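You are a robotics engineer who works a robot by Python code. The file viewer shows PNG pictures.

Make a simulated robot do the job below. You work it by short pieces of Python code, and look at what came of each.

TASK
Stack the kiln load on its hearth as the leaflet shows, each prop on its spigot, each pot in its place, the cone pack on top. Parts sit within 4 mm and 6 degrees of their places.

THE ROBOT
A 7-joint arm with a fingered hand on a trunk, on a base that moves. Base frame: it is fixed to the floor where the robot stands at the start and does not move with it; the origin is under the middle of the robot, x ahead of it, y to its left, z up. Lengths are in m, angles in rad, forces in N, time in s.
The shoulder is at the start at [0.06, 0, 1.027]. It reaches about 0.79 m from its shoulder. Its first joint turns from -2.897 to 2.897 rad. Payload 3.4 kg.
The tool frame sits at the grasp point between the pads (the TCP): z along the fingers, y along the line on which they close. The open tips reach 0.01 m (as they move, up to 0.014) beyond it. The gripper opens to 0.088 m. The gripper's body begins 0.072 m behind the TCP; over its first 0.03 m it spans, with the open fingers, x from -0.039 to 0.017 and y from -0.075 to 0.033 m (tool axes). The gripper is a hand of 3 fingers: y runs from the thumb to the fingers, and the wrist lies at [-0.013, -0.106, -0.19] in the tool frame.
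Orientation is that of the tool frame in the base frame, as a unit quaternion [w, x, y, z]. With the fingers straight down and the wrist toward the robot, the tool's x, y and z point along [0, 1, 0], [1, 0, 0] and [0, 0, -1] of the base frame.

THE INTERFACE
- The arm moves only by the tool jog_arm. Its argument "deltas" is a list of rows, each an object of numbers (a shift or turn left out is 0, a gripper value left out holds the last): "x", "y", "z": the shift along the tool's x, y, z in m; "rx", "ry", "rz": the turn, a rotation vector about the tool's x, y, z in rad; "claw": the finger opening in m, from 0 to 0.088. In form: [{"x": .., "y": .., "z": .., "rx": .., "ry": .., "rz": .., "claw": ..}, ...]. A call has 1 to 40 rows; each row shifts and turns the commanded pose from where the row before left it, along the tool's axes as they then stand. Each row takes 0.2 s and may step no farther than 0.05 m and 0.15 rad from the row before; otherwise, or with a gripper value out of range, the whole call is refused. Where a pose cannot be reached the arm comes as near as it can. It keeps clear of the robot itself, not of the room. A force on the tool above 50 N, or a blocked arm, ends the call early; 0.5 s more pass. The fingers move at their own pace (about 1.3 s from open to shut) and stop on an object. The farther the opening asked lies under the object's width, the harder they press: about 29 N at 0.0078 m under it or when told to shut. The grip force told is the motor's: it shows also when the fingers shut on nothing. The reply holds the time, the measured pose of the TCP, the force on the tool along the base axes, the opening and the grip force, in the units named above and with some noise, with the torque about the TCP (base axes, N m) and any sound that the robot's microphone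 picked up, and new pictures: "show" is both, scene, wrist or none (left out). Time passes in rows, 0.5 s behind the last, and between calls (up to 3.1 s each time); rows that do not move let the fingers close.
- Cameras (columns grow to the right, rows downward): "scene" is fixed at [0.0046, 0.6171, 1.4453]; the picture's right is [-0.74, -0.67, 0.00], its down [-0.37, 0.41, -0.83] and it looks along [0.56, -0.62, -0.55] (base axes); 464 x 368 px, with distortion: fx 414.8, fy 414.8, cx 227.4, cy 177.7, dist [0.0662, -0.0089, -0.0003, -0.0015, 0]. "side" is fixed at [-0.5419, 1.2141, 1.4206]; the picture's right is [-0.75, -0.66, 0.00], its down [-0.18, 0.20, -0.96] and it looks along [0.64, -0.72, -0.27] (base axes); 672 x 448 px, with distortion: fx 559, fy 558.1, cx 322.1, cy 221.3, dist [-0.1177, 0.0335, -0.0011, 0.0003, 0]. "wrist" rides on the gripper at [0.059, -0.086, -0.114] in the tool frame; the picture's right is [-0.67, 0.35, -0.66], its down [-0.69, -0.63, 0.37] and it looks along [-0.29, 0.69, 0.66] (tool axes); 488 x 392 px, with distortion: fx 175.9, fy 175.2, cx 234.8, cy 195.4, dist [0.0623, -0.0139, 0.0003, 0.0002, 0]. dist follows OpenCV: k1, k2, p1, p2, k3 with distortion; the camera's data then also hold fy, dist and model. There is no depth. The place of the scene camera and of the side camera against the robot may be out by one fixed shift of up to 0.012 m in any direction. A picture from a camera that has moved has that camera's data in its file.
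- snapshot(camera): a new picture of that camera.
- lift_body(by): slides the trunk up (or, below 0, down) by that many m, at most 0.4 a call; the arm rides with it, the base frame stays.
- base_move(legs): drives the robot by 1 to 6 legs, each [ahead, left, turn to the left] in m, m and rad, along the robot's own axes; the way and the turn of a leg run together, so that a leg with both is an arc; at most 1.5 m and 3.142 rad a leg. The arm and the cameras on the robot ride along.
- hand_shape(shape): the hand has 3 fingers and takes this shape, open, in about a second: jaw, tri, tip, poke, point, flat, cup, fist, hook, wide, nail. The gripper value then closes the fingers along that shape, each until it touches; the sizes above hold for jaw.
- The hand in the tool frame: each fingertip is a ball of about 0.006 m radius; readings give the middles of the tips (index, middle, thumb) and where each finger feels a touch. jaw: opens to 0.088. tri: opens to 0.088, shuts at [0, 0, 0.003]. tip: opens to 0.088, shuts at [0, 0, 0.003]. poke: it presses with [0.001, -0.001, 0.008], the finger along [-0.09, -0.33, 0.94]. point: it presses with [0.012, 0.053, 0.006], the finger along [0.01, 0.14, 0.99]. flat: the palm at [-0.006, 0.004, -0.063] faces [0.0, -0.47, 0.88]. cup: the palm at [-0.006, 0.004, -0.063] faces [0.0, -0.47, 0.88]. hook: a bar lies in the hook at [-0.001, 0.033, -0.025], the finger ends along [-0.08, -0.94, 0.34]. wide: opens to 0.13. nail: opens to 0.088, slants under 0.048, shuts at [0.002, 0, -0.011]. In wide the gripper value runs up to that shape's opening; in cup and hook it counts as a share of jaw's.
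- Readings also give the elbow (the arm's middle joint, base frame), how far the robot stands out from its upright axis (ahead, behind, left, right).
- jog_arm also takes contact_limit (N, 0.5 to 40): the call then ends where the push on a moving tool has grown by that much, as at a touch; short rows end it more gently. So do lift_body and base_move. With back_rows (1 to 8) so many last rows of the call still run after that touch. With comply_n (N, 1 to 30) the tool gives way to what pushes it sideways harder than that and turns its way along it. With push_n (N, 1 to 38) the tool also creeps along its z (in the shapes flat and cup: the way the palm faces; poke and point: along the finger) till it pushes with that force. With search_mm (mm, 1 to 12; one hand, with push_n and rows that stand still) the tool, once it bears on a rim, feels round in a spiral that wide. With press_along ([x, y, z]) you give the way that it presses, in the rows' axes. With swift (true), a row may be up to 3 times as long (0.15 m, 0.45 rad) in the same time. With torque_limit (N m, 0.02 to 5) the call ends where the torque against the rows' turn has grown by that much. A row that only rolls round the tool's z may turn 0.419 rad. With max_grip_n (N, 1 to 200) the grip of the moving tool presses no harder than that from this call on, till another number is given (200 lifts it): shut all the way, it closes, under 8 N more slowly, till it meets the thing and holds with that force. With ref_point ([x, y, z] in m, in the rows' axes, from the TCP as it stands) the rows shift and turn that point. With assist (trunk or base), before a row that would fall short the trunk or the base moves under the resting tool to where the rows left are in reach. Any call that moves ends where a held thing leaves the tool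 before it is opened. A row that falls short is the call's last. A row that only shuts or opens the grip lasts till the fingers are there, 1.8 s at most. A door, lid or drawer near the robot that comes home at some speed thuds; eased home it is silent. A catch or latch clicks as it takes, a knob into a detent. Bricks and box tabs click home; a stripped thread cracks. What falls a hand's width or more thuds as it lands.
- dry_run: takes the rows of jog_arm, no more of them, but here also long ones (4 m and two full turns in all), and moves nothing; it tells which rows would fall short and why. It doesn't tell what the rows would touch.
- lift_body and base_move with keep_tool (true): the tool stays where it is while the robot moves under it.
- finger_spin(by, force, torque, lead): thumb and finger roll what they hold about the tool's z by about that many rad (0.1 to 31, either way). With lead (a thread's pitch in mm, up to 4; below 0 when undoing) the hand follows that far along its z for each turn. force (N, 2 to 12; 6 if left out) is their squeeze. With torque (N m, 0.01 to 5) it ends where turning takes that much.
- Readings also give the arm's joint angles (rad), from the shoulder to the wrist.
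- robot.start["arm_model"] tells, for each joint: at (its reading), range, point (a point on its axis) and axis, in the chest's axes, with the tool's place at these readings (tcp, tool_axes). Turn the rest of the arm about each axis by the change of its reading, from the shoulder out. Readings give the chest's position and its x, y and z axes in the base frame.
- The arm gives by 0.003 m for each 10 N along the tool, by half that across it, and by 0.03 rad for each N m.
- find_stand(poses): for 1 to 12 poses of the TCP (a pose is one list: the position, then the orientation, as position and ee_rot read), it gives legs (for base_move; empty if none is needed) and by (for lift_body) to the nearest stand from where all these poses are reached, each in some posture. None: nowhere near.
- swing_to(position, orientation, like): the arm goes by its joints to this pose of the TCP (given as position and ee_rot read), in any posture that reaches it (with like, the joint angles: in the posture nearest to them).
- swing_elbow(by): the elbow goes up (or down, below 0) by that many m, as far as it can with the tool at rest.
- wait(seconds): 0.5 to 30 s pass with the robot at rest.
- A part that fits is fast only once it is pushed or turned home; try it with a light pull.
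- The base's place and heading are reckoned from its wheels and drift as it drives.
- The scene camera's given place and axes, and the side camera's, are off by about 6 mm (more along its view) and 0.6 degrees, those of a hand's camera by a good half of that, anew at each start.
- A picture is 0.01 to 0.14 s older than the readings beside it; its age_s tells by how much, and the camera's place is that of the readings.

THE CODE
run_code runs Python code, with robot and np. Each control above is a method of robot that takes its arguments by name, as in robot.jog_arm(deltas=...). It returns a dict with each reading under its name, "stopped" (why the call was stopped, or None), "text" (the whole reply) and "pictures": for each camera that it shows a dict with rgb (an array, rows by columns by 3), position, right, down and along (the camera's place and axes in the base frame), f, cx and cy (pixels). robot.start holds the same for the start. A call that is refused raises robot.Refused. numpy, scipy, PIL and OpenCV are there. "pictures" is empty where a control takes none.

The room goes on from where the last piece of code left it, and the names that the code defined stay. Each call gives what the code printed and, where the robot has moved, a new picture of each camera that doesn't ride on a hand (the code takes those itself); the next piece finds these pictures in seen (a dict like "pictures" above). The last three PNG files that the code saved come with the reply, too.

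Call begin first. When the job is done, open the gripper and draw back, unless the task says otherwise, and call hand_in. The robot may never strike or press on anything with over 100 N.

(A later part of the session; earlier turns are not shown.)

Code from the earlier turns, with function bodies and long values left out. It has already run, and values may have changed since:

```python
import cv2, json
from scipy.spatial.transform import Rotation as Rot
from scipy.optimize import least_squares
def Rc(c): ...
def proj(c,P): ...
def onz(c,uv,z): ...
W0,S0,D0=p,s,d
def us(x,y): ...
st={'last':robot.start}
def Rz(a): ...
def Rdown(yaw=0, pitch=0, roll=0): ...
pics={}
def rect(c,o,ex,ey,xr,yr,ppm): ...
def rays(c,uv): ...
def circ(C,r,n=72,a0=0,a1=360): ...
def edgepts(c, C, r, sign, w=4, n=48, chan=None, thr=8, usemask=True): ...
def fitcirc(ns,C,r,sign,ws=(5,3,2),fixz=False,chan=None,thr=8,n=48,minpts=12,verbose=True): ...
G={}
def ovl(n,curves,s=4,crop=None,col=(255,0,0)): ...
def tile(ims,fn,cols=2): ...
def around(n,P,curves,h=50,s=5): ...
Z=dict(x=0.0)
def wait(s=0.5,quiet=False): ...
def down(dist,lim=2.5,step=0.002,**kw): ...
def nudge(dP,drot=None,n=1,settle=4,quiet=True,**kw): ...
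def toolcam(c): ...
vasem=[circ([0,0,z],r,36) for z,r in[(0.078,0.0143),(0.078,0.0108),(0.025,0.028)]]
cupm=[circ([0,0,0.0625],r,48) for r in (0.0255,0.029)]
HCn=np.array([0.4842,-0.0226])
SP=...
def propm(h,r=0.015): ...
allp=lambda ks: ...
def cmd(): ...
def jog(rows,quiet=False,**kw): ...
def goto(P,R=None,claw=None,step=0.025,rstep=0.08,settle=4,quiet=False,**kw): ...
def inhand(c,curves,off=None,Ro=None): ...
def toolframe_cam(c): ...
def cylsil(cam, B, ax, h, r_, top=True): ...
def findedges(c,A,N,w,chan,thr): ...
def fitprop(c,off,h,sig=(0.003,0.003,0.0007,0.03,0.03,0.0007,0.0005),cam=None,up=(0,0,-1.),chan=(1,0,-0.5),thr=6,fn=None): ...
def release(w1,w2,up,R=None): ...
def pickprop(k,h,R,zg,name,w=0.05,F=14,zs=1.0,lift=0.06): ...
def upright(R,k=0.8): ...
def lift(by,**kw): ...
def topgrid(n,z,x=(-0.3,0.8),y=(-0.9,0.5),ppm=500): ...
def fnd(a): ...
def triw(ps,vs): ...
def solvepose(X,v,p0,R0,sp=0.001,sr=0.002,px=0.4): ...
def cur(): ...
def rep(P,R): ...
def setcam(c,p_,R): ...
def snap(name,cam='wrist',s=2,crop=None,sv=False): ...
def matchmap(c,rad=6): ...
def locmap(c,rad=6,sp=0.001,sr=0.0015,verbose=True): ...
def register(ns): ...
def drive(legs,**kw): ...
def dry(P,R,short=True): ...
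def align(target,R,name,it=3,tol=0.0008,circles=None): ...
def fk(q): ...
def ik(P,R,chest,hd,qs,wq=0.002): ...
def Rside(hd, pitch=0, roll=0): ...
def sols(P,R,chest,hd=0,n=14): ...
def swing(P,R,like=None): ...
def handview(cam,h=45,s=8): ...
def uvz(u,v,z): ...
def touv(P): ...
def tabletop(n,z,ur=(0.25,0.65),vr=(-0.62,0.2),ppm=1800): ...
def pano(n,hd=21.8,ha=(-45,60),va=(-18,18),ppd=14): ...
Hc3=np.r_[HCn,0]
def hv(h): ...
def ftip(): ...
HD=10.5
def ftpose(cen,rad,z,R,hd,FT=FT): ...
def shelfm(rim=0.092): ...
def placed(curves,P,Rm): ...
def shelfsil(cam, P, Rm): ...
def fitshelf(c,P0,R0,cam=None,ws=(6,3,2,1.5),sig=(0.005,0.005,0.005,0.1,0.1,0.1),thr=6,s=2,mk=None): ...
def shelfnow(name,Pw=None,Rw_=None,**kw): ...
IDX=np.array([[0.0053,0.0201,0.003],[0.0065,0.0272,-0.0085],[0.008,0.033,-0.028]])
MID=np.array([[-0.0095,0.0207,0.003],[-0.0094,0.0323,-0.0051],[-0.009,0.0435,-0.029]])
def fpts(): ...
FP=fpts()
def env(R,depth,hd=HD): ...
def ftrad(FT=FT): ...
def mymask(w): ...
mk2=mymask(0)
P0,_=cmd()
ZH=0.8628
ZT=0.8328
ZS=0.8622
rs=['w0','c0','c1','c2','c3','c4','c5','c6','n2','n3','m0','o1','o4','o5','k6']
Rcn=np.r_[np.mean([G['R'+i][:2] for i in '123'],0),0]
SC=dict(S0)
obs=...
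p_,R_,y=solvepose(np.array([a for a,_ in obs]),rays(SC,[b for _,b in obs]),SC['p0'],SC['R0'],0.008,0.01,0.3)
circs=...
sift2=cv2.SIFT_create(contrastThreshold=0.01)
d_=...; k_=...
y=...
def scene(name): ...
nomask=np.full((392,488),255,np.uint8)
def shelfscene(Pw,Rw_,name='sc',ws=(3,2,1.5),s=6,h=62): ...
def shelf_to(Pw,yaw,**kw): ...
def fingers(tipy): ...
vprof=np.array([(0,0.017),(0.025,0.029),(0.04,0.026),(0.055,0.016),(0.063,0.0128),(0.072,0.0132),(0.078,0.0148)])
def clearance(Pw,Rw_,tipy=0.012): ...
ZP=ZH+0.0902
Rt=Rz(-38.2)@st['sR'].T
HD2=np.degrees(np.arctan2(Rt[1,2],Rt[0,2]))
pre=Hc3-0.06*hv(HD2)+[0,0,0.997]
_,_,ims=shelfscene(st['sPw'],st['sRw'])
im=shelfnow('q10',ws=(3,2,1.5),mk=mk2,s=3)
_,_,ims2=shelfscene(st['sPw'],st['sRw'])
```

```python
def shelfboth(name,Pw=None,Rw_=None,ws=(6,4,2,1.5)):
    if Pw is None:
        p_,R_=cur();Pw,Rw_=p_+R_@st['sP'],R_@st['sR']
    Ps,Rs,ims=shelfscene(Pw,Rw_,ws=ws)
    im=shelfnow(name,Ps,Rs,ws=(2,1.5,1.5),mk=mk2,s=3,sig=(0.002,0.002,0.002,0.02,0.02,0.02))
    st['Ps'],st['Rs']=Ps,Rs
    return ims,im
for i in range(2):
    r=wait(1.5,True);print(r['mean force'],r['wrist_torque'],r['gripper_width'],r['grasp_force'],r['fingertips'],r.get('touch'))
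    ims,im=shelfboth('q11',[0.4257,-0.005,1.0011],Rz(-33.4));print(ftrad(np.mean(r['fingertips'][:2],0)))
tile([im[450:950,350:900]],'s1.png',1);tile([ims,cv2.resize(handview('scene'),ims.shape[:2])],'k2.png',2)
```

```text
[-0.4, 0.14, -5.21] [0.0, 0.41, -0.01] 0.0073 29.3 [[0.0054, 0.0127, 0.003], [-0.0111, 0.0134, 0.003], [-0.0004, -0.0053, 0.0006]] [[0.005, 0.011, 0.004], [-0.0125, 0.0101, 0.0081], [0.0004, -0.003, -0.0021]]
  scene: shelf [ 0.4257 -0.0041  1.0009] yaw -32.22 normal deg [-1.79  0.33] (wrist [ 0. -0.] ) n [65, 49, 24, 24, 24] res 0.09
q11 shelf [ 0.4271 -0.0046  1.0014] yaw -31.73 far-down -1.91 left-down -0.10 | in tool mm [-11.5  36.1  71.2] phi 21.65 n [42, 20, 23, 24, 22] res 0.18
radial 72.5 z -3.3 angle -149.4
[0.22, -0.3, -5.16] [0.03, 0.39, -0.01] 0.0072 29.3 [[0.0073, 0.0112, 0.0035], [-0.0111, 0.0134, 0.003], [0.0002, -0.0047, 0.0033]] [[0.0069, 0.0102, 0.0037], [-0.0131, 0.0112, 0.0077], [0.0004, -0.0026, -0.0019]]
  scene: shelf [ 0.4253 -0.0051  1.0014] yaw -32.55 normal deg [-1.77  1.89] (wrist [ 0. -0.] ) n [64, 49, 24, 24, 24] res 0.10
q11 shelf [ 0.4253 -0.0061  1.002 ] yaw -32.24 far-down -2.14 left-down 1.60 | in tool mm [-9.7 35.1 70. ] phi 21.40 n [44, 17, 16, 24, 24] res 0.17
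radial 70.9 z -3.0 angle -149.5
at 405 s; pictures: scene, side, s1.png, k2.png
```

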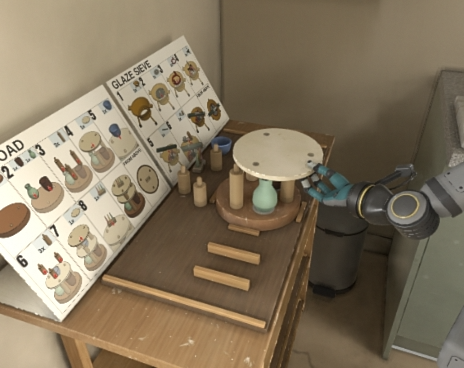

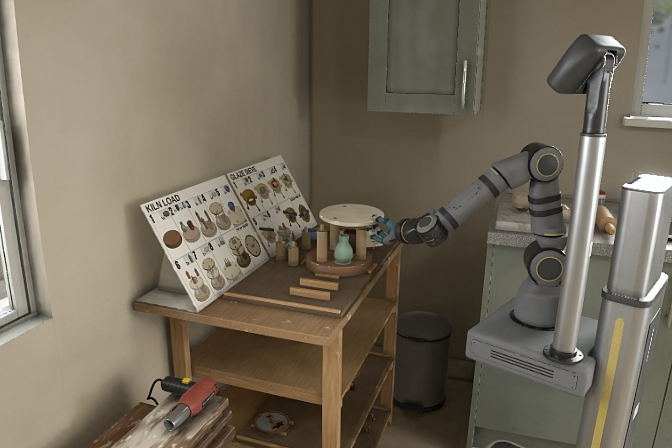

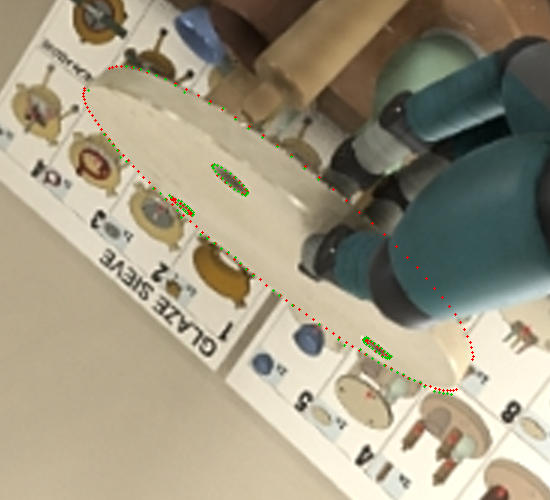

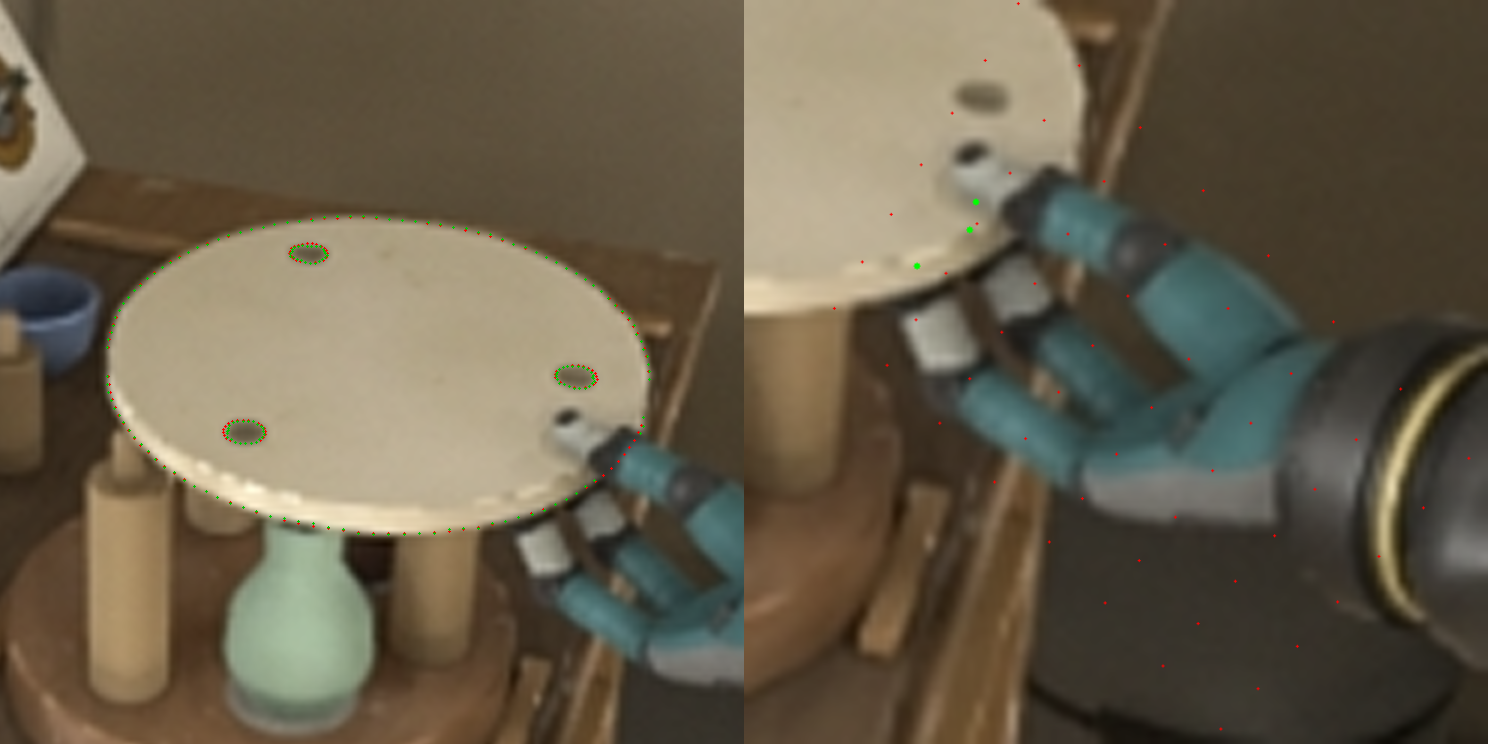

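```python
def shelfmeas(name='q12',verbose=False):
    p_,R_=cmd();c=scene(name+'s')
    Ps,Rs,ims,t1=fitshelf(c,p_+R_@st['sP'],R_@st['sR'],cam=c,ws=(6,4,2,1.5),mk=nomask,s=6,sig=(0.004,0.004,0.002,0.04,0.04,0.08))
    c=snap(name);pc,Rc_=toolcam(c)
    P,Rm,im,t2=fitshelf(c,Rc_.T@(Ps-pc),Rc_.T@Rs,ws=(2,1.5),mk=mk2,s=3,sig=(0.002,0.002,0.002,0.02,0.02,0.02))
    Pw=pc+Rc_@P;Rw_=Rc_@Rm
    st['sP']=R_.T@(Ps-p_);st['sR']=R_.T@Rs;st['Ps'],st['Rs']=Ps,Rs
    print('scene',Ps,'yaw %.2f'%np.degrees(np.arctan2(Rs[1,0],Rs[0,0])),'n',np.degrees(Rs[:2,2]).round(1),t1[-4:],'| wrist',Pw,'yaw %.2f'%np.degrees(np.arctan2(Rw_[1,0],Rw_[0,0])),'n',np.degrees(Rw_[:2,2]).round(1),'| tool',np.round(P*1000,1),'phi %.1f'%np.degrees(np.arctan2(Rm[2,2],-Rm[1,2])))
    u=proj(pics[name+'s'],Ps)[0].round().astype(int);h=62;st['ims']=ims[(u[1]-h)*6:(u[1]+h)*6,(u[0]-h)*6:(u[0]+h)*6];st['imw']=im[450:950,350:900]
shelfmeas()
Rt=Rz(-38.2)@st['sR'].T;HD2=np.degrees(np.arctan2(Rt[1,2],Rt[0,2]));print(HD2,clearance([*HCn,ZP],Rz(-38.2)))
shelf_to(Hc3-0.045*hv(-7)+[0,0,0.995],-38.2,step=0.003,rstep=0.008,quiet=True);shelfmeas()
print(clearance([*HCn,ZP],Rz(-38.2)))
shelf_to(Hc3-0.02*hv(-7)+[0,0,0.992],-38.2,step=0.003,rstep=0.008,quiet=True);shelfmeas()
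shelf_to(Hc3+[0,0,0.987],-38.2,step=0.003,rstep=0.008,quiet=True);shelfmeas()
print(clearance([*HCn,ZP],Rz(-38.2)),st['last']['fingertips'],st['last']['mean force'])
tile([st['imw']],'s1.png',1);tile([st['ims']],'k2.png',1)
```

```text
scene [ 0.4256 -0.0056  1.0011] yaw -32.57 n [-1.8  1.9] 0.10 | wrist [ 0.4252 -0.0061  1.002 ] yaw -32.23 n [-1.9  1.9] | tool [-9.7 35.  69.9] phi 21.4
-13.428479558404195 [  8.9  12.5 896.7]
scene [ 0.4359 -0.0211  0.9946] yaw -41.79 n [-0.6 -5.5] 0.10 | wrist [ 0.4386 -0.0213  0.994 ] yaw -41.23 n [-0.8 -5.8] | tool [-5.4 36.7 71.1] phi 22.3
[  6.9  11.6 895. ]
scene [ 0.4677 -0.0201  0.9924] yaw -36.87 n [-0.   4.5] 0.12 | wrist [ 0.4674 -0.0205  0.9924] yaw -36.71 n [-0.2  4.4] | tool [-6.7 35.8 70.8] phi 21.5
scene [ 0.4833 -0.0232  0.9848] yaw -37.75 n [ 0.7 -0.7] 0.09 | wrist [ 0.4834 -0.0226  0.986 ] yaw -37.48 n [ 0.7 -1. ] | tool [-6.7 36.7 70.1] phi 22.6
[  9.5  11.9 896.4] [[0.0052, 0.0115, 0.0026], [-0.0099, 0.0131, 0.0031], [0.0013, -0.0048, 0.002]] [0.02, 0.17, -5.1]
at 416 s; pictures: scene, side, s1.png, k2.png
```

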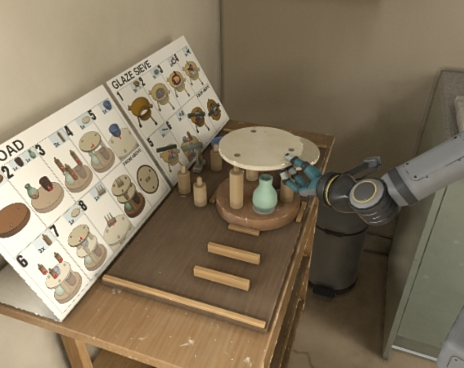

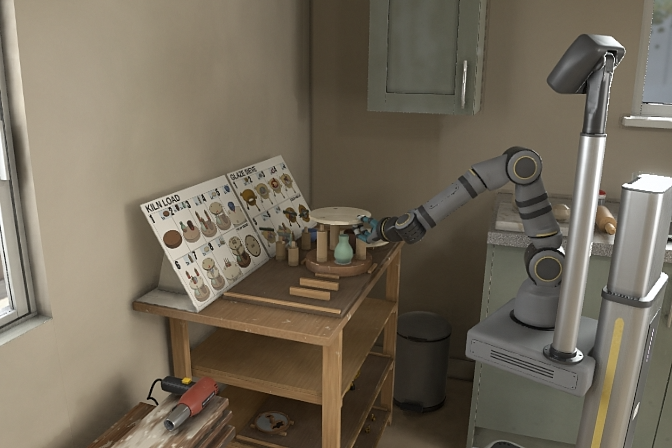

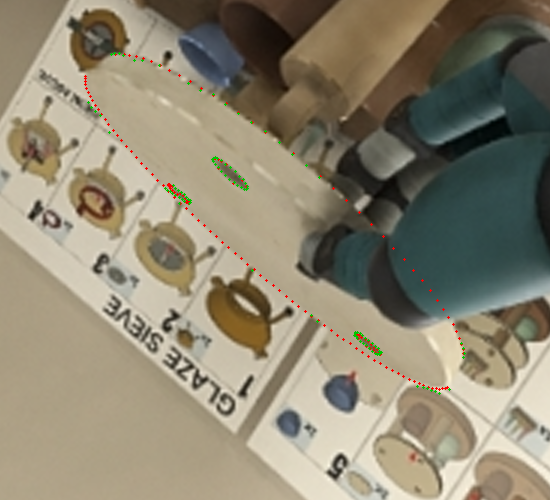

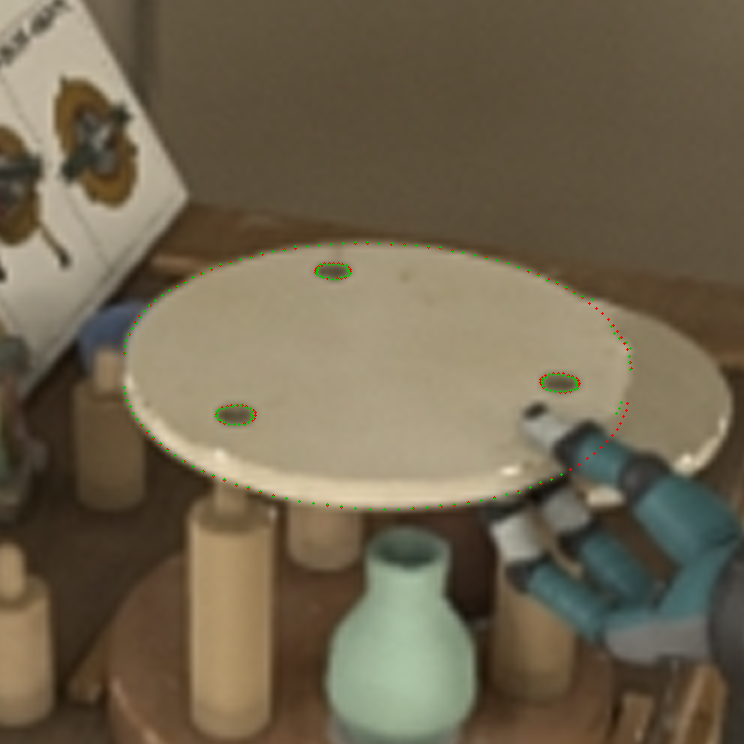

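```python
for i in range(4):
    wait(0.5+0.1*i,True);shelfmeas()
```

```text
scene [ 0.4836 -0.0225  0.9849] yaw -37.38 n [ 0.4 -0.8] 0.09 | wrist [ 0.4835 -0.0215  0.9862] yaw -36.99 n [ 0.4 -1.3] | tool [-7.7 36.3 70. ] phi 22.4
scene [ 0.4821 -0.0288  0.9856] yaw -40.49 n [1.1 3.3] 0.11 | wrist [ 0.4819 -0.0281  0.9864] yaw -40.31 n [1.1 3. ] | tool [-1.  36.3 69.8] phi 22.2
scene [ 0.4828 -0.0286  0.9853] yaw -40.21 n [1.  3.2] 0.13 | wrist [ 0.4822 -0.0277  0.9866] yaw -40.18 n [1. 3.] | tool [-1.5 36.2 70. ] phi 22.2
scene [ 0.4827 -0.0282  0.9854] yaw -40.05 n [0.9 3.1] 0.12 | wrist [ 0.4827 -0.0276  0.9867] yaw -40.10 n [0.9 2.9] | tool [-1.7 36.3 70.5] phi 22.0
at 418 s; pictures: scene, side
```

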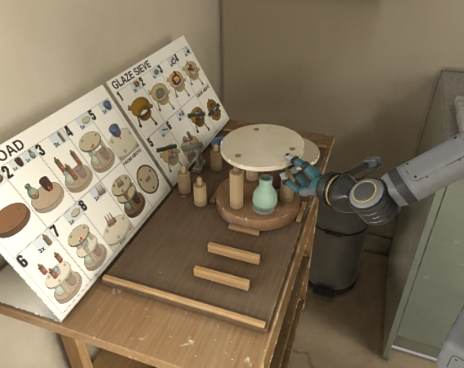

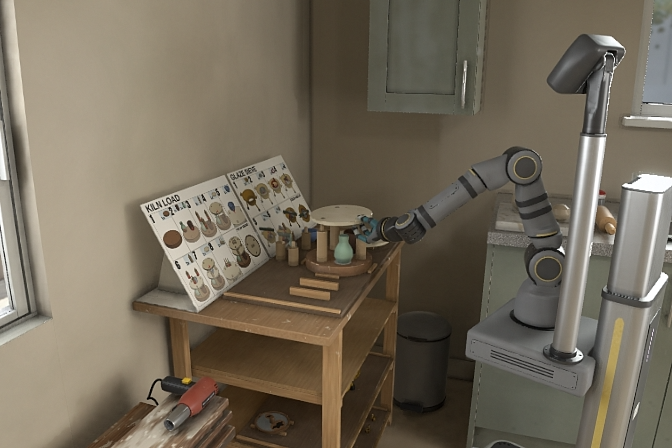

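```python
SPT=np.array([[0.5373,-0.0650],[0.4937,0.0444],[0.4214,-0.0484]])
def holeerr():
    H_=st['Ps']+np.array([[0.0681*np.cos(a),0.0681*np.sin(a),0] for a in np.radians([0,120,240])])@st['Rs'].T
    d_=H_[:,None,:2]-SPT[None];j=np.linalg.norm(d_,axis=2).argmin(0);return d_[j,[0,1,2]],H_[j,2]
done=False
for i in range(7):
    shelf_to(Hc3+[0,-0.0003,0.981],-38.2,step=0.003,rstep=0.015,quiet=True,settle=1);shelfmeas()
    e,z=holeerr();print('   hole err',np.round(e*1000,1).tolist(),z,st['last']['wrist_force'])
    if np.linalg.norm(e,axis=1).max()<0.0017 and np.ptp(z)<0.004:
        r=down(0.017,lim=3.5,step=0.004);done=True;break
shelfmeas();e,z=holeerr();print('   hole err',np.round(e*1000,1).tolist(),z,done)
tile([st['imw']],'s1.png',1);tile([st['ims']],'k2.png',1)
```

```text
scene [ 0.4835 -0.0205  0.9799] yaw -37.29 n [ 0.2 -3.9] 0.12 | wrist [ 0.4846 -0.0206  0.9805] yaw -36.94 n [ 0.1 -4.4] | tool [-5.1 37.5 70.4] phi 22.8
   hole err [[0.3, 3.3], [-1.5, 2.5], [-0.8, 1.7]] [0.9768 0.9845 0.9783] [0.0, -0.6, -5.0]
scene [ 0.4862 -0.0225  0.9803] yaw -37.69 n [ 0.1 -0.4] 0.12 | wrist [ 0.485  -0.0214  0.9815] yaw -37.64 n [ 0.2 -0.6] | tool [-5.  37.1 70. ] phi 22.9
   hole err [[2.8, 0.8], [1.6, 0.5], [1.8, -0.0]] [0.9799 0.9807 0.9803] [0.6, 0.1, -4.9]
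scene [ 0.4854 -0.0206  0.981 ] yaw -37.48 n [-0.2 -2.4] 0.11 | wrist [ 0.4854 -0.0197  0.9831] yaw -37.15 n [-0.5 -2.6] | tool [-7.5 37.1 70. ] phi 22.9
   hole err [[2.2, 2.9], [0.6, 2.4], [1.1, 1.7]] [0.9794 0.9839 0.9796] [-0.2, 0.3, -4.4]
scene [ 0.4833 -0.021   0.9808] yaw -37.02 n [ 0.2 -0.6] 0.13 | wrist [ 0.4828 -0.0209  0.9816] yaw -37.03 n [ 0.2 -0.7] | tool [-9.3 37.3 69.7] phi 23.5
   hole err [[0.3, 3.0], [-2.1, 2.1], [-0.8, 0.8]] [0.9802 0.9815 0.9808] [0.2, 0.1, -5.2]
scene [ 0.4843 -0.0219  0.9815] yaw -38.11 n [0.4 0.5] 0.11 | wrist [ 0.484  -0.0218  0.9831] yaw -37.95 n [0.1 0.4] | tool [-9.3 37.4 69.8] phi 23.4
   hole err [[0.6, 1.1], [0.2, 1.2], [-0.3, 1.1]] [0.9816 0.9808 0.9822] [0.1, -0.3, -4.9]
t 425.0 p [ 0.4091 -0.0083  0.9724] F [-0.6, 0.1, -5.2] T [0.03, 0.39, 0.01] w 0.0084 g 29.1 
scene [ 0.484  -0.0226  0.9651] yaw -38.57 n [0.3 1.3] 0.12 | wrist [ 0.4849 -0.0228  0.9652] yaw -38.44 n [0.1 1.2] | tool [-9.  37.2 70.1] phi 23.1
   hole err [[-0.1, -0.0], [0.4, 0.4], [-0.8, 1.0]] [0.9658 0.9635 0.966 ] True
at 425 s; pictures: scene, side, s1.png, k2.png
```

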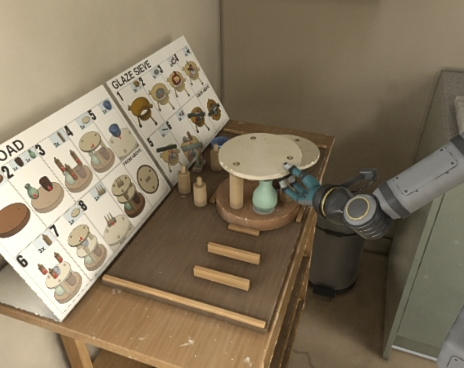

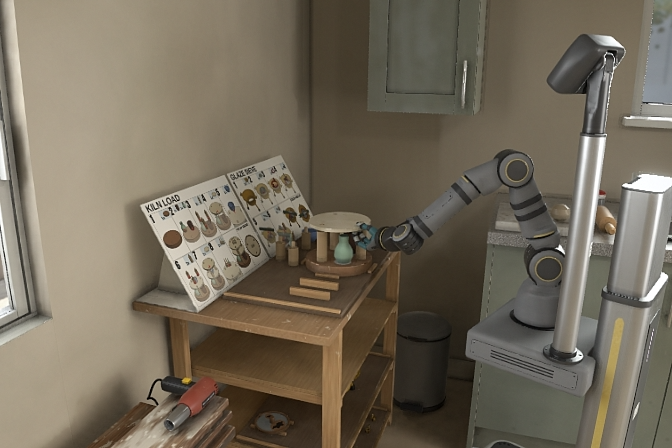

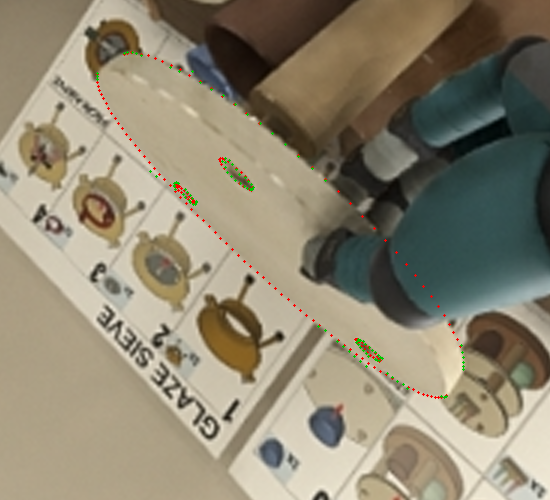

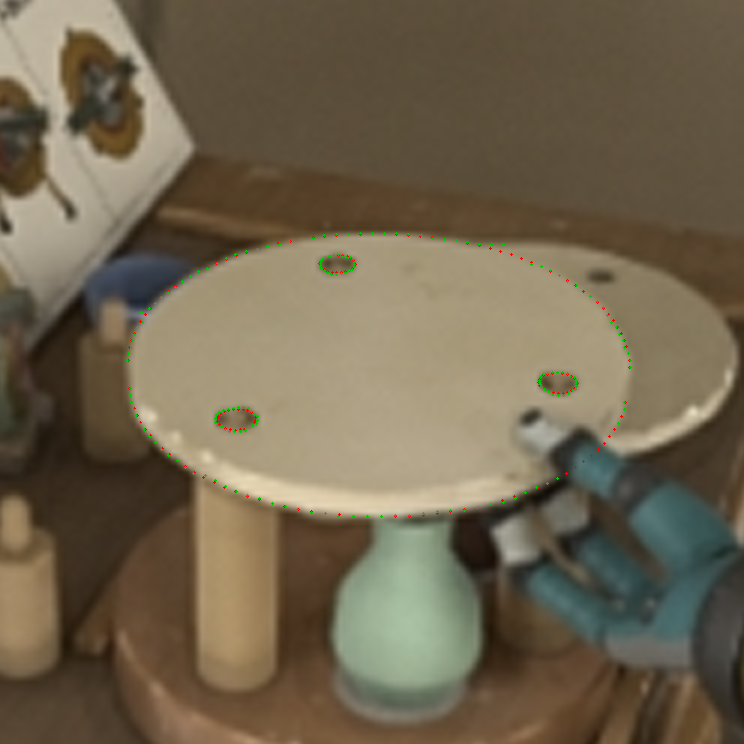

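```python
r=down(0.0135,lim=4,step=0.002);r=wait();print(r['mean force'],r['wrist_torque'],r['fingertips'])
shelfmeas();e,z=holeerr();print('   hole err',np.round(e*1000,1).tolist(),z)
tile([st['imw']],'s1.png',1);tile([st['ims']],'k2.png',1)
```

```text
t 427.2 p [ 0.4092 -0.008   0.9604] F [0.6, -0.8, -3.1] T [0.12, 0.28, -0.02] w 0.0079 g 28.9 STOP:stopped in row 8: the force on the tool changed by as much as was asked; the commanded pose now lies on the row's line, as far along as the tool got
t 427.8 p [ 0.4094 -0.0079  0.9604] F [-0.2, 0.9, -3.8] T [0.09, 0.36, -0.01] w 0.0079 g 29.4 
[-0.45, 0.0, -4.35] [0.09, 0.36, -0.01] [[0.0042, 0.0124, 0.003], [-0.0109, 0.0121, 0.0023], [-0.0017, -0.0053, 0.0024]]
scene [ 0.4845 -0.0233  0.9557] yaw -39.39 n [-1.4  1. ] 0.15 | wrist [ 0.4855 -0.0248  0.9569] yaw -39.19 n [-1.5  0.9] | tool [-8.3 35.4 70.8] phi 21.9
   hole err [[-0.1, -1.5], [2.0, -0.6], [-0.6, 1.1]] [0.9577 0.9547 0.9546]
at 428 s; pictures: scene, side, s1.png, k2.png
```

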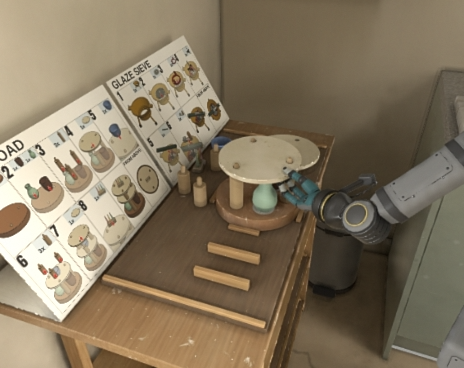

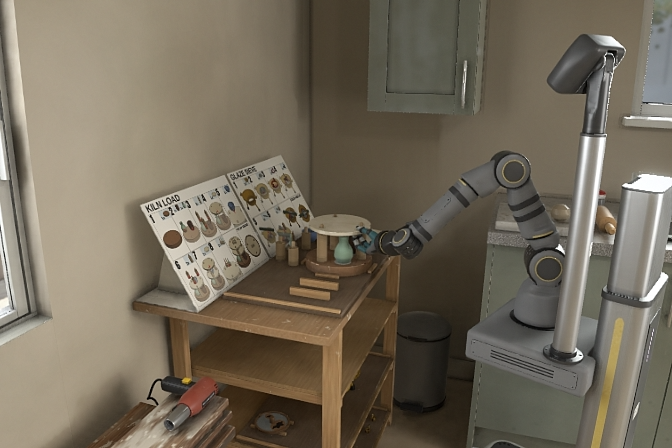

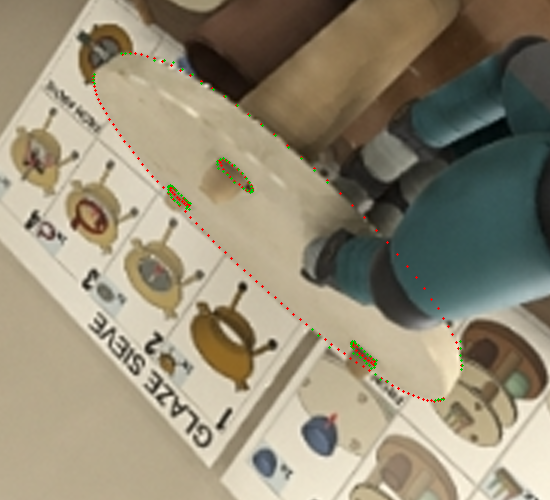

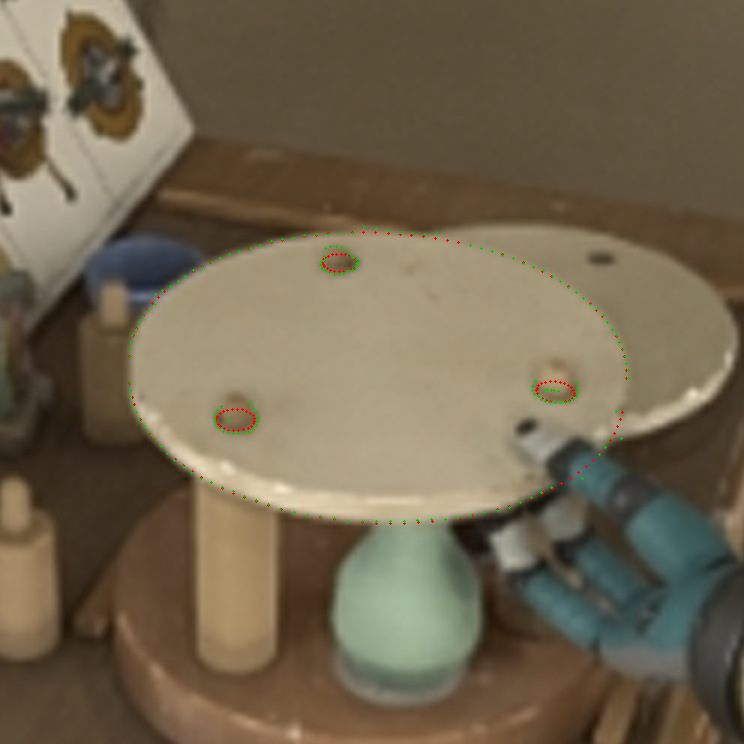

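```python
r=nudge([0,0,-0.0008],drot=[0.5,1.5,0],n=3,settle=3,quiet=False);print(r['mean force'])
for w in(0.007,0.012,0.019):
    r=jog([dict(claw=w),dict(Z),dict(Z)]);print(r['mean force'],r['fingertips'],r.get('touch'))
shelfmeas();e,z=holeerr();print('   hole err',np.round(e*1000,1).tolist(),z)
print(ftrad(np.mean(r['fingertips'][:2],0)),'thumb',ftrad(np.array(r['fingertips'][2])))
tile([st['imw']],'s1.png',1);tile([st['ims']],'k2.png',1)
```

```text
t 429.0 p [ 0.4093 -0.008   0.9601] F [-0.6, 0.4, 1.9] T [0.09, 0.23, -0.01] w 0.0076 g 28.8 
[0.1, 0.02, 1.37]
t 431.7 p [ 0.4093 -0.0084  0.9593] F [1.7, 1.4, 1.0] T [0.04, 0.06, -0.03] w 0.0092 g 6.9 
[-0.36, 0.16, 0.08] [[0.0055, 0.0115, 0.0032], [-0.0099, 0.0107, 0.0032], [0.0007, -0.0086, 0.0019]] [[0.0045, 0.0082, 0.0051], [-0.0087, 0.0073, 0.0037], [0.0002, -0.0054, -0.0027]]
t 433.0 p [ 0.4098 -0.0084  0.959 ] F [1.0, 0.3, -0.5] T [0.02, 0.02, -0.01] w 0.013 g 0.0 
[-0.09, 0.26, 0.38] [[0.0046, 0.0129, 0.0025], [-0.0099, 0.0107, 0.0032], [0.0005, -0.0098, 0.0018]] [None, [-0.0084, 0.0062, 0.0043], [-0.0007, -0.0044, -0.0009]]
t 433.9 p [ 0.4097 -0.0083  0.959 ] F [0.1, 0.2, 0.1] T [0.0, -0.01, 0.03] w 0.0197 g 0.1 
[-0.15, 0.07, -0.09] [[0.0051, 0.0157, 0.0028], [-0.0099, 0.0159, 0.0027], [-0.0002, -0.0153, 0.0028]] None
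scene [ 0.4848 -0.0237  0.9541] yaw -38.17 n [-0.2  0. ] 0.18 | wrist [ 0.484  -0.0232  0.9553] yaw -38.74 n [-0.2 -0.2] | tool [-7.5 32.9 71.1] phi 21.6
   hole err [[1.0, -0.8], [0.7, -0.7], [0.2, -0.6]] [0.9543 0.9541 0.9539]
radial 71.4 z -8.1 angle -148.8 thumb radial 82.8 z 20.9 angle -150.0
at 434 s; pictures: scene, side, s1.png, k2.png
```

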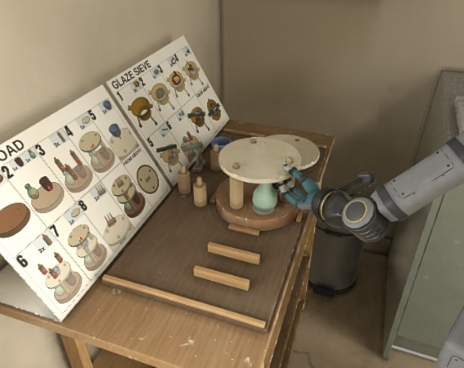

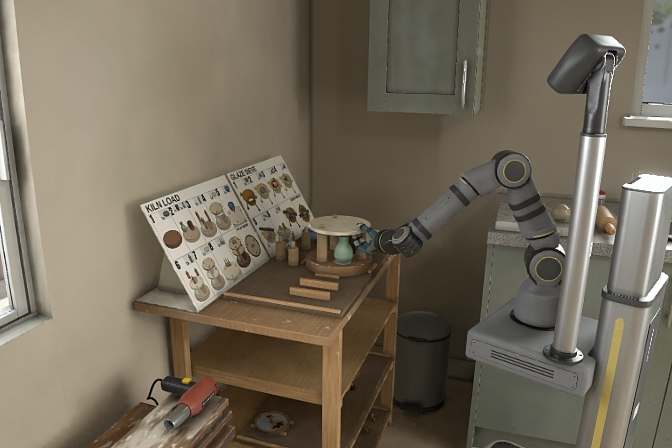

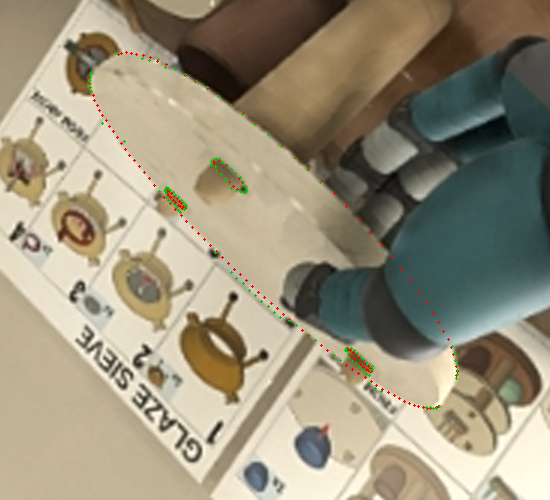

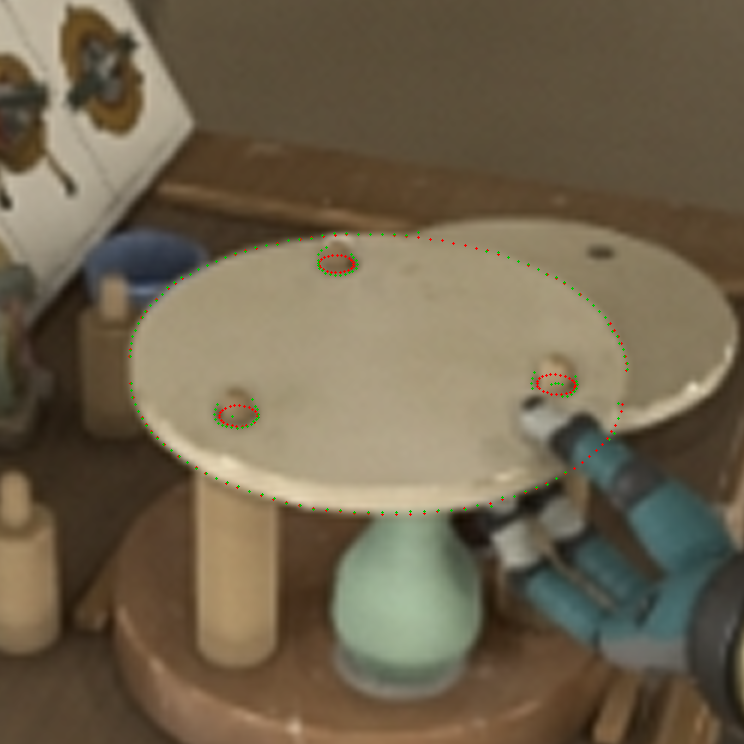

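```python
P,R=cmd()
goto(P-0.008*hv(-8)-[0,0,0.001],R,step=0.002,contact_limit=2,quiet=True)
goto(P-0.045*hv(-8)-[0,0,0.001],R,step=0.005,contact_limit=2)
goto(P-0.09*hv(-8),R,step=0.015,quiet=True)
goto(uvz(0.28,-0.16,0.90),Rside(10,-15));c=snap('r0');locmap(c)
goto(uvz(0.28,-0.08,0.90),Rside(-5,-15));c=snap('r1');locmap(c)
vasem=[circ([0,0,z],r_,36) for z,r_ in[(0.078,0.0143),(0.025,0.028),(0.0,0.017)]];cupm=[circ([0,0,0.064],0.0285,48),circ([0,0,0],0.0195,36)]
lvl1=placed(vasem,[0.4422,0.0108,ZH],np.eye(3))+placed(cupm,[0.4767,-0.0761,ZH],np.eye(3))+sum([placed(propm(0.0902),[*v[:2],ZH],np.eye(3)) for v in SP.values()],[])+placed(shelfm(),[*HCn,ZP],Rz(-38.2))
tile([around(n,[*HCn,0.91],lvl1,90,4) for n in('r0','r1')],'k2.png',2)
```

```text
t 438.5 p [ 0.3639 -0.0023  0.9565] F [0.2, 0.1, 0.4] T [-0.02, 0.0, 0.02] w 0.0201 g 0.1 
   err mm [0.8 0.3 2.1] deg [ 0.21 -0.09 -0.11]
t 441.7 p [ 0.3252 -0.031   0.9085] F [-0.4, -0.5, -0.6] T [0.0, 0.0, -0.01] w 0.0201 g 0.0 
   err mm [-1.8 -7.8 -8.5] deg [0.77 0.95 3.79]
t: 441.7
position: [0.3252, -0.031, 0.9085]
ee_rot: [0.592, -0.454, 0.397, -0.535]
wrist_force: [-0.4, -0.5, -0.6]
wrist_torque: [0.0, 0.0, -0.01]
gripper_width: 0.0201
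grasp_force: 0.0
shape: jaw
fingertips: [[0.0051, 0.0157, 0.0028], [-0.0099, 0.0159, 0.0027], [-0.0002, -0.0153, 0.0028]]
joint angles: [-0.408, 0.002, 0.169, 2.562, 0.709, -0.714, 2.735]
elbow: [-0.0505, -0.1511, 1.1972]
out of reach, approached as far as the arm can: row 6 (row 6: joint 4 at its end (1 is at the shoulder); short by 0.013 m and 0.07 rad)
joints allow a turn about the tool's z of: [0.0, -4.887]
trunk travel left (down, up): [-0.413, 0.177]
robot x, y, heading: [-0.1441, -0.1713, 0.004]
stands out: [0.484, 0.272, 0.281, 0.281]
chest position: [-0.1413, -0.1697, 0.9387]
chest axes: [[1.0, 0.0046, 0.0006], [-0.0046, 1.0, -0.0007], [-0.0006, 0.0007, 1.0]]
Traceback (most recent call last):
  File "code71", line 6, in <module>
    goto(uvz(0.28,-0.16,0.90),Rside(10,-15));c=snap('r0');locmap(c)
    ~~~~^^^^^^^^^^^^^^^^^^^^^^^^^^^^^^^^^^^^
  File "code30", line 30, in goto
    print(r['text']);raise RuntimeError('fell short')
                     ^^^^^^^^^^^^^^^^^^^^^^^^^^^^^^^^
RuntimeError: fell short
at 442 s; pictures: scene, side
```

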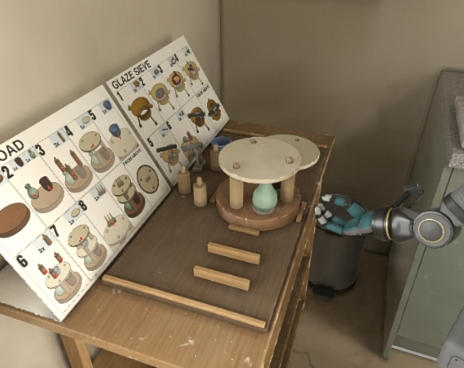

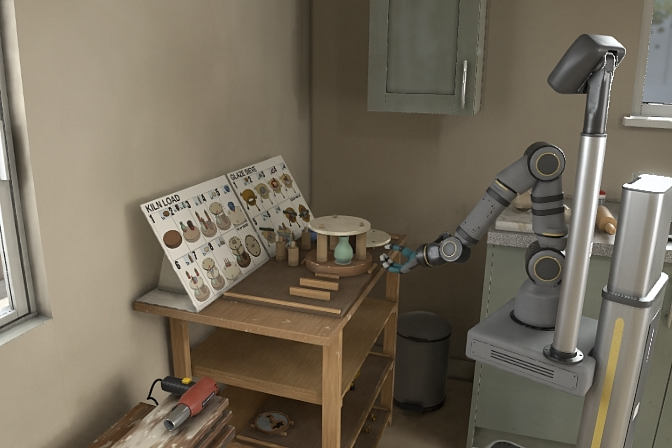

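```python
st['C']=cur()
c=snap('r0');locmap(c)
goto(uvz(0.29,-0.07,0.92),Rside(-5,-8));c=snap('r1');locmap(c)
vasem=[circ([0,0,z],r_,36) for z,r_ in[(0.078,0.0143),(0.025,0.028),(0.0,0.017)]];cupm=[circ([0,0,0.064],0.0285,48),circ([0,0,0],0.0195,36)]
lvl1=placed(vasem,[0.4422,0.0108,ZH],np.eye(3))+placed(cupm,[0.4767,-0.0761,ZH],np.eye(3))+sum([placed(propm(0.0902),[*v[:2],ZH],np.eye(3)) for v in SP.values()],[])+placed(shelfm(),[*HCn,ZP],Rz(-38.2))
def persp(n,target,curves=(),half=0.11,px=700):
    c=pics[n] if isinstance(n,str) else n;a=np.array(target)-c['position'];D=np.linalg.norm(a);a/=D;r_=np.cross(a,[0,0,1.]);r_/=np.linalg.norm(r_);d_=np.cross(a,r_)
    im=np.ascontiguousarray(rect(c,np.array(target),r_,d_,(-half,half),(-half,half),px/2/half))[:px,:px].copy()
    for cu in curves:
        q=cu-c['position'];z=q@a;uv=np.c_[q@r_,q@d_]*(D/z)[:,None]*px/2/half+px/2
        for u in uv[z>0.02]: cv2.circle(im,(int(round(u[0])),int(round(u[1]))),1,(255,0,0),-1)
    return im
tile([persp(n,[*HCn,0.91],lvl1) for n in('r0','r1')],'k2.png',2)
```

```text
locmap n 200 res 0.3 d mm [ 0.9 -0.4 -1.3] deg [-0.16  0.05 -0.07]
t 443.3 p [0.2999 0.0506 0.922 ] F [-0.6, -1.0, -0.6] T [-0.03, 0.01, 0.0] w 0.0201 g 0.0 
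   err mm [-1.  -2.2 -2. ] deg [0.18 0.2  0.28]
locmap n 297 res 0.28 d mm [ 1.2 -0.2 -1.2] deg [-0.18  0.03 -0.05]
at 443 s; pictures: scene, side, k2.png
```

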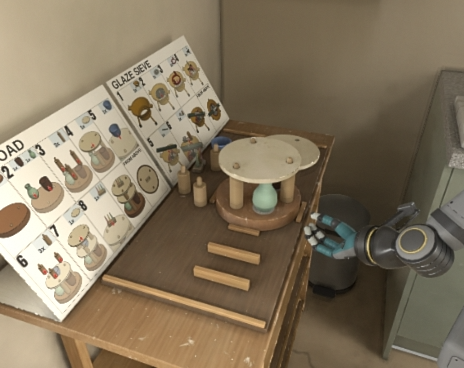

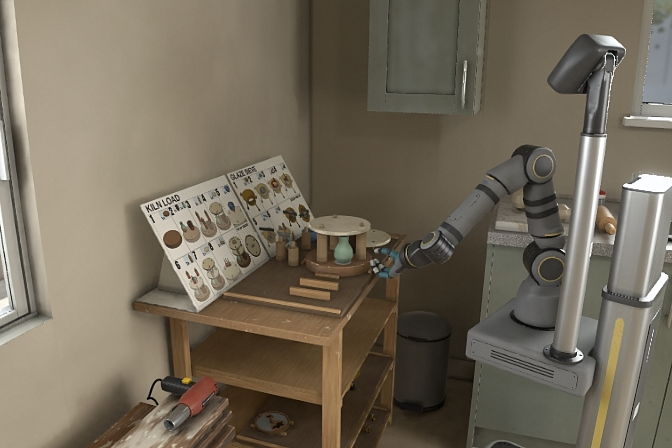

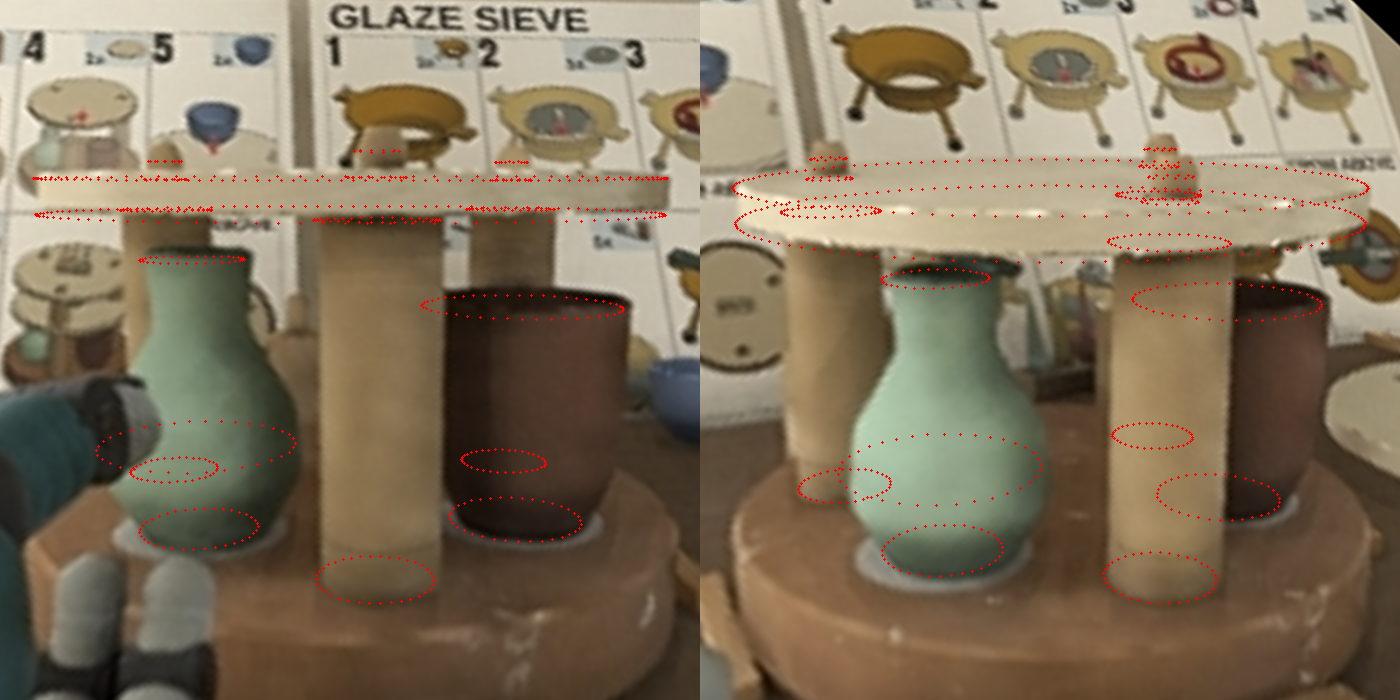

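```python
goto(uvz(0.27,-0.05,1.10),Rside(0,0),quiet=True)
lift(0.04,keep_tool=True)
ch=np.array(st['last']['chest position'])
P=np.array([0.27,-0.06,1.14]);R=Rdown(10,0)
q,e=ik(P,R,ch,0,np.array([-0.2,-0.2,0.0,1.9,0.0,0.9,0.0]),wq=0.0005);print(q,e)
swing(P,R,q)
drive([[0.195,0.07,0]],contact_limit=10);wait();st['C']=cur();snap('s0')
goto([0.56,-0.08,1.09],Rdown(10,0));snap('s1')
goto([0.66,-0.15,1.02],Rdown(-10,0),claw=0.085);snap('s2')
register(['s0','s1','s2'])
bowlm=[circ([0,0,0.036],0.03,48),circ([0,0,0],0.013,24)]
cv=placed(bowlm,[0.7144,-0.1441,ZT],np.eye(3))+allp(['S1','S2','S3'])+placed(shelfm()[:1],[*HCn,0.9543],Rz(-38.2))
tile([ovl(n,cv,2) for n in('s0','s1','s2')],'k2.png',2)
```

```text
t 447.2 p [0.2725 0.0577 1.1004] F [0.8, -0.3, -0.4] T [0.0, -0.01, -0.02] w 0.0201 g 0.0 
[-0.2249 -0.2803  0.0633  1.671  -0.0594  1.1082  0.1257] 1.4049006789637025e-07
t 450.9 p [ 0.2737 -0.054   1.1402] F [0.3, 0.2, -0.4] T [0.03, 0.02, 0.01] w 0.0202 g 0.0 
[-0.222, -0.255, 0.072, 1.641, -0.058, 1.115, 0.127] [-0.1126, -0.1765, 1.236]
t 456.2 p [0.4678 0.0203 1.1393] F [-0.4, -0.1, -0.2] T [-0.05, 0.01, 0.01] w 0.0202 g 0.0 
[0.0564, -0.0942, 0.005]
t 456.7 p [0.4678 0.0201 1.1393] F [0.0, 0.5, -0.4] T [-0.02, 0.02, -0.01] w 0.0202 g 0.0 
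t 458.7 p [ 0.5641 -0.0737  1.0916] F [0.1, -0.7, -0.3] T [0.01, 0.0, -0.02] w 0.0202 g 0.0 
   err mm [ 0.1  0.6 -1.6] deg [0.07 0.09 0.13]
t 460.8 p [ 0.6658 -0.141   1.0222] F [1.0, -0.4, -0.5] T [0.03, -0.06, -0.01] w 0.0798 g 0.1 
   err mm [-1.3 -1.6 -2.2] deg [0.25 0.06 0.08]
register: shift mm [3.5 0.7] deg -0.2 [368, 347, 170] per-picture mm [[0.5, 0.0, -0.7], [-0.3, -0.2, 0.2], [-0.1, 0.1, 1.1]]
at 461 s; pictures: scene, side, k2.png
```

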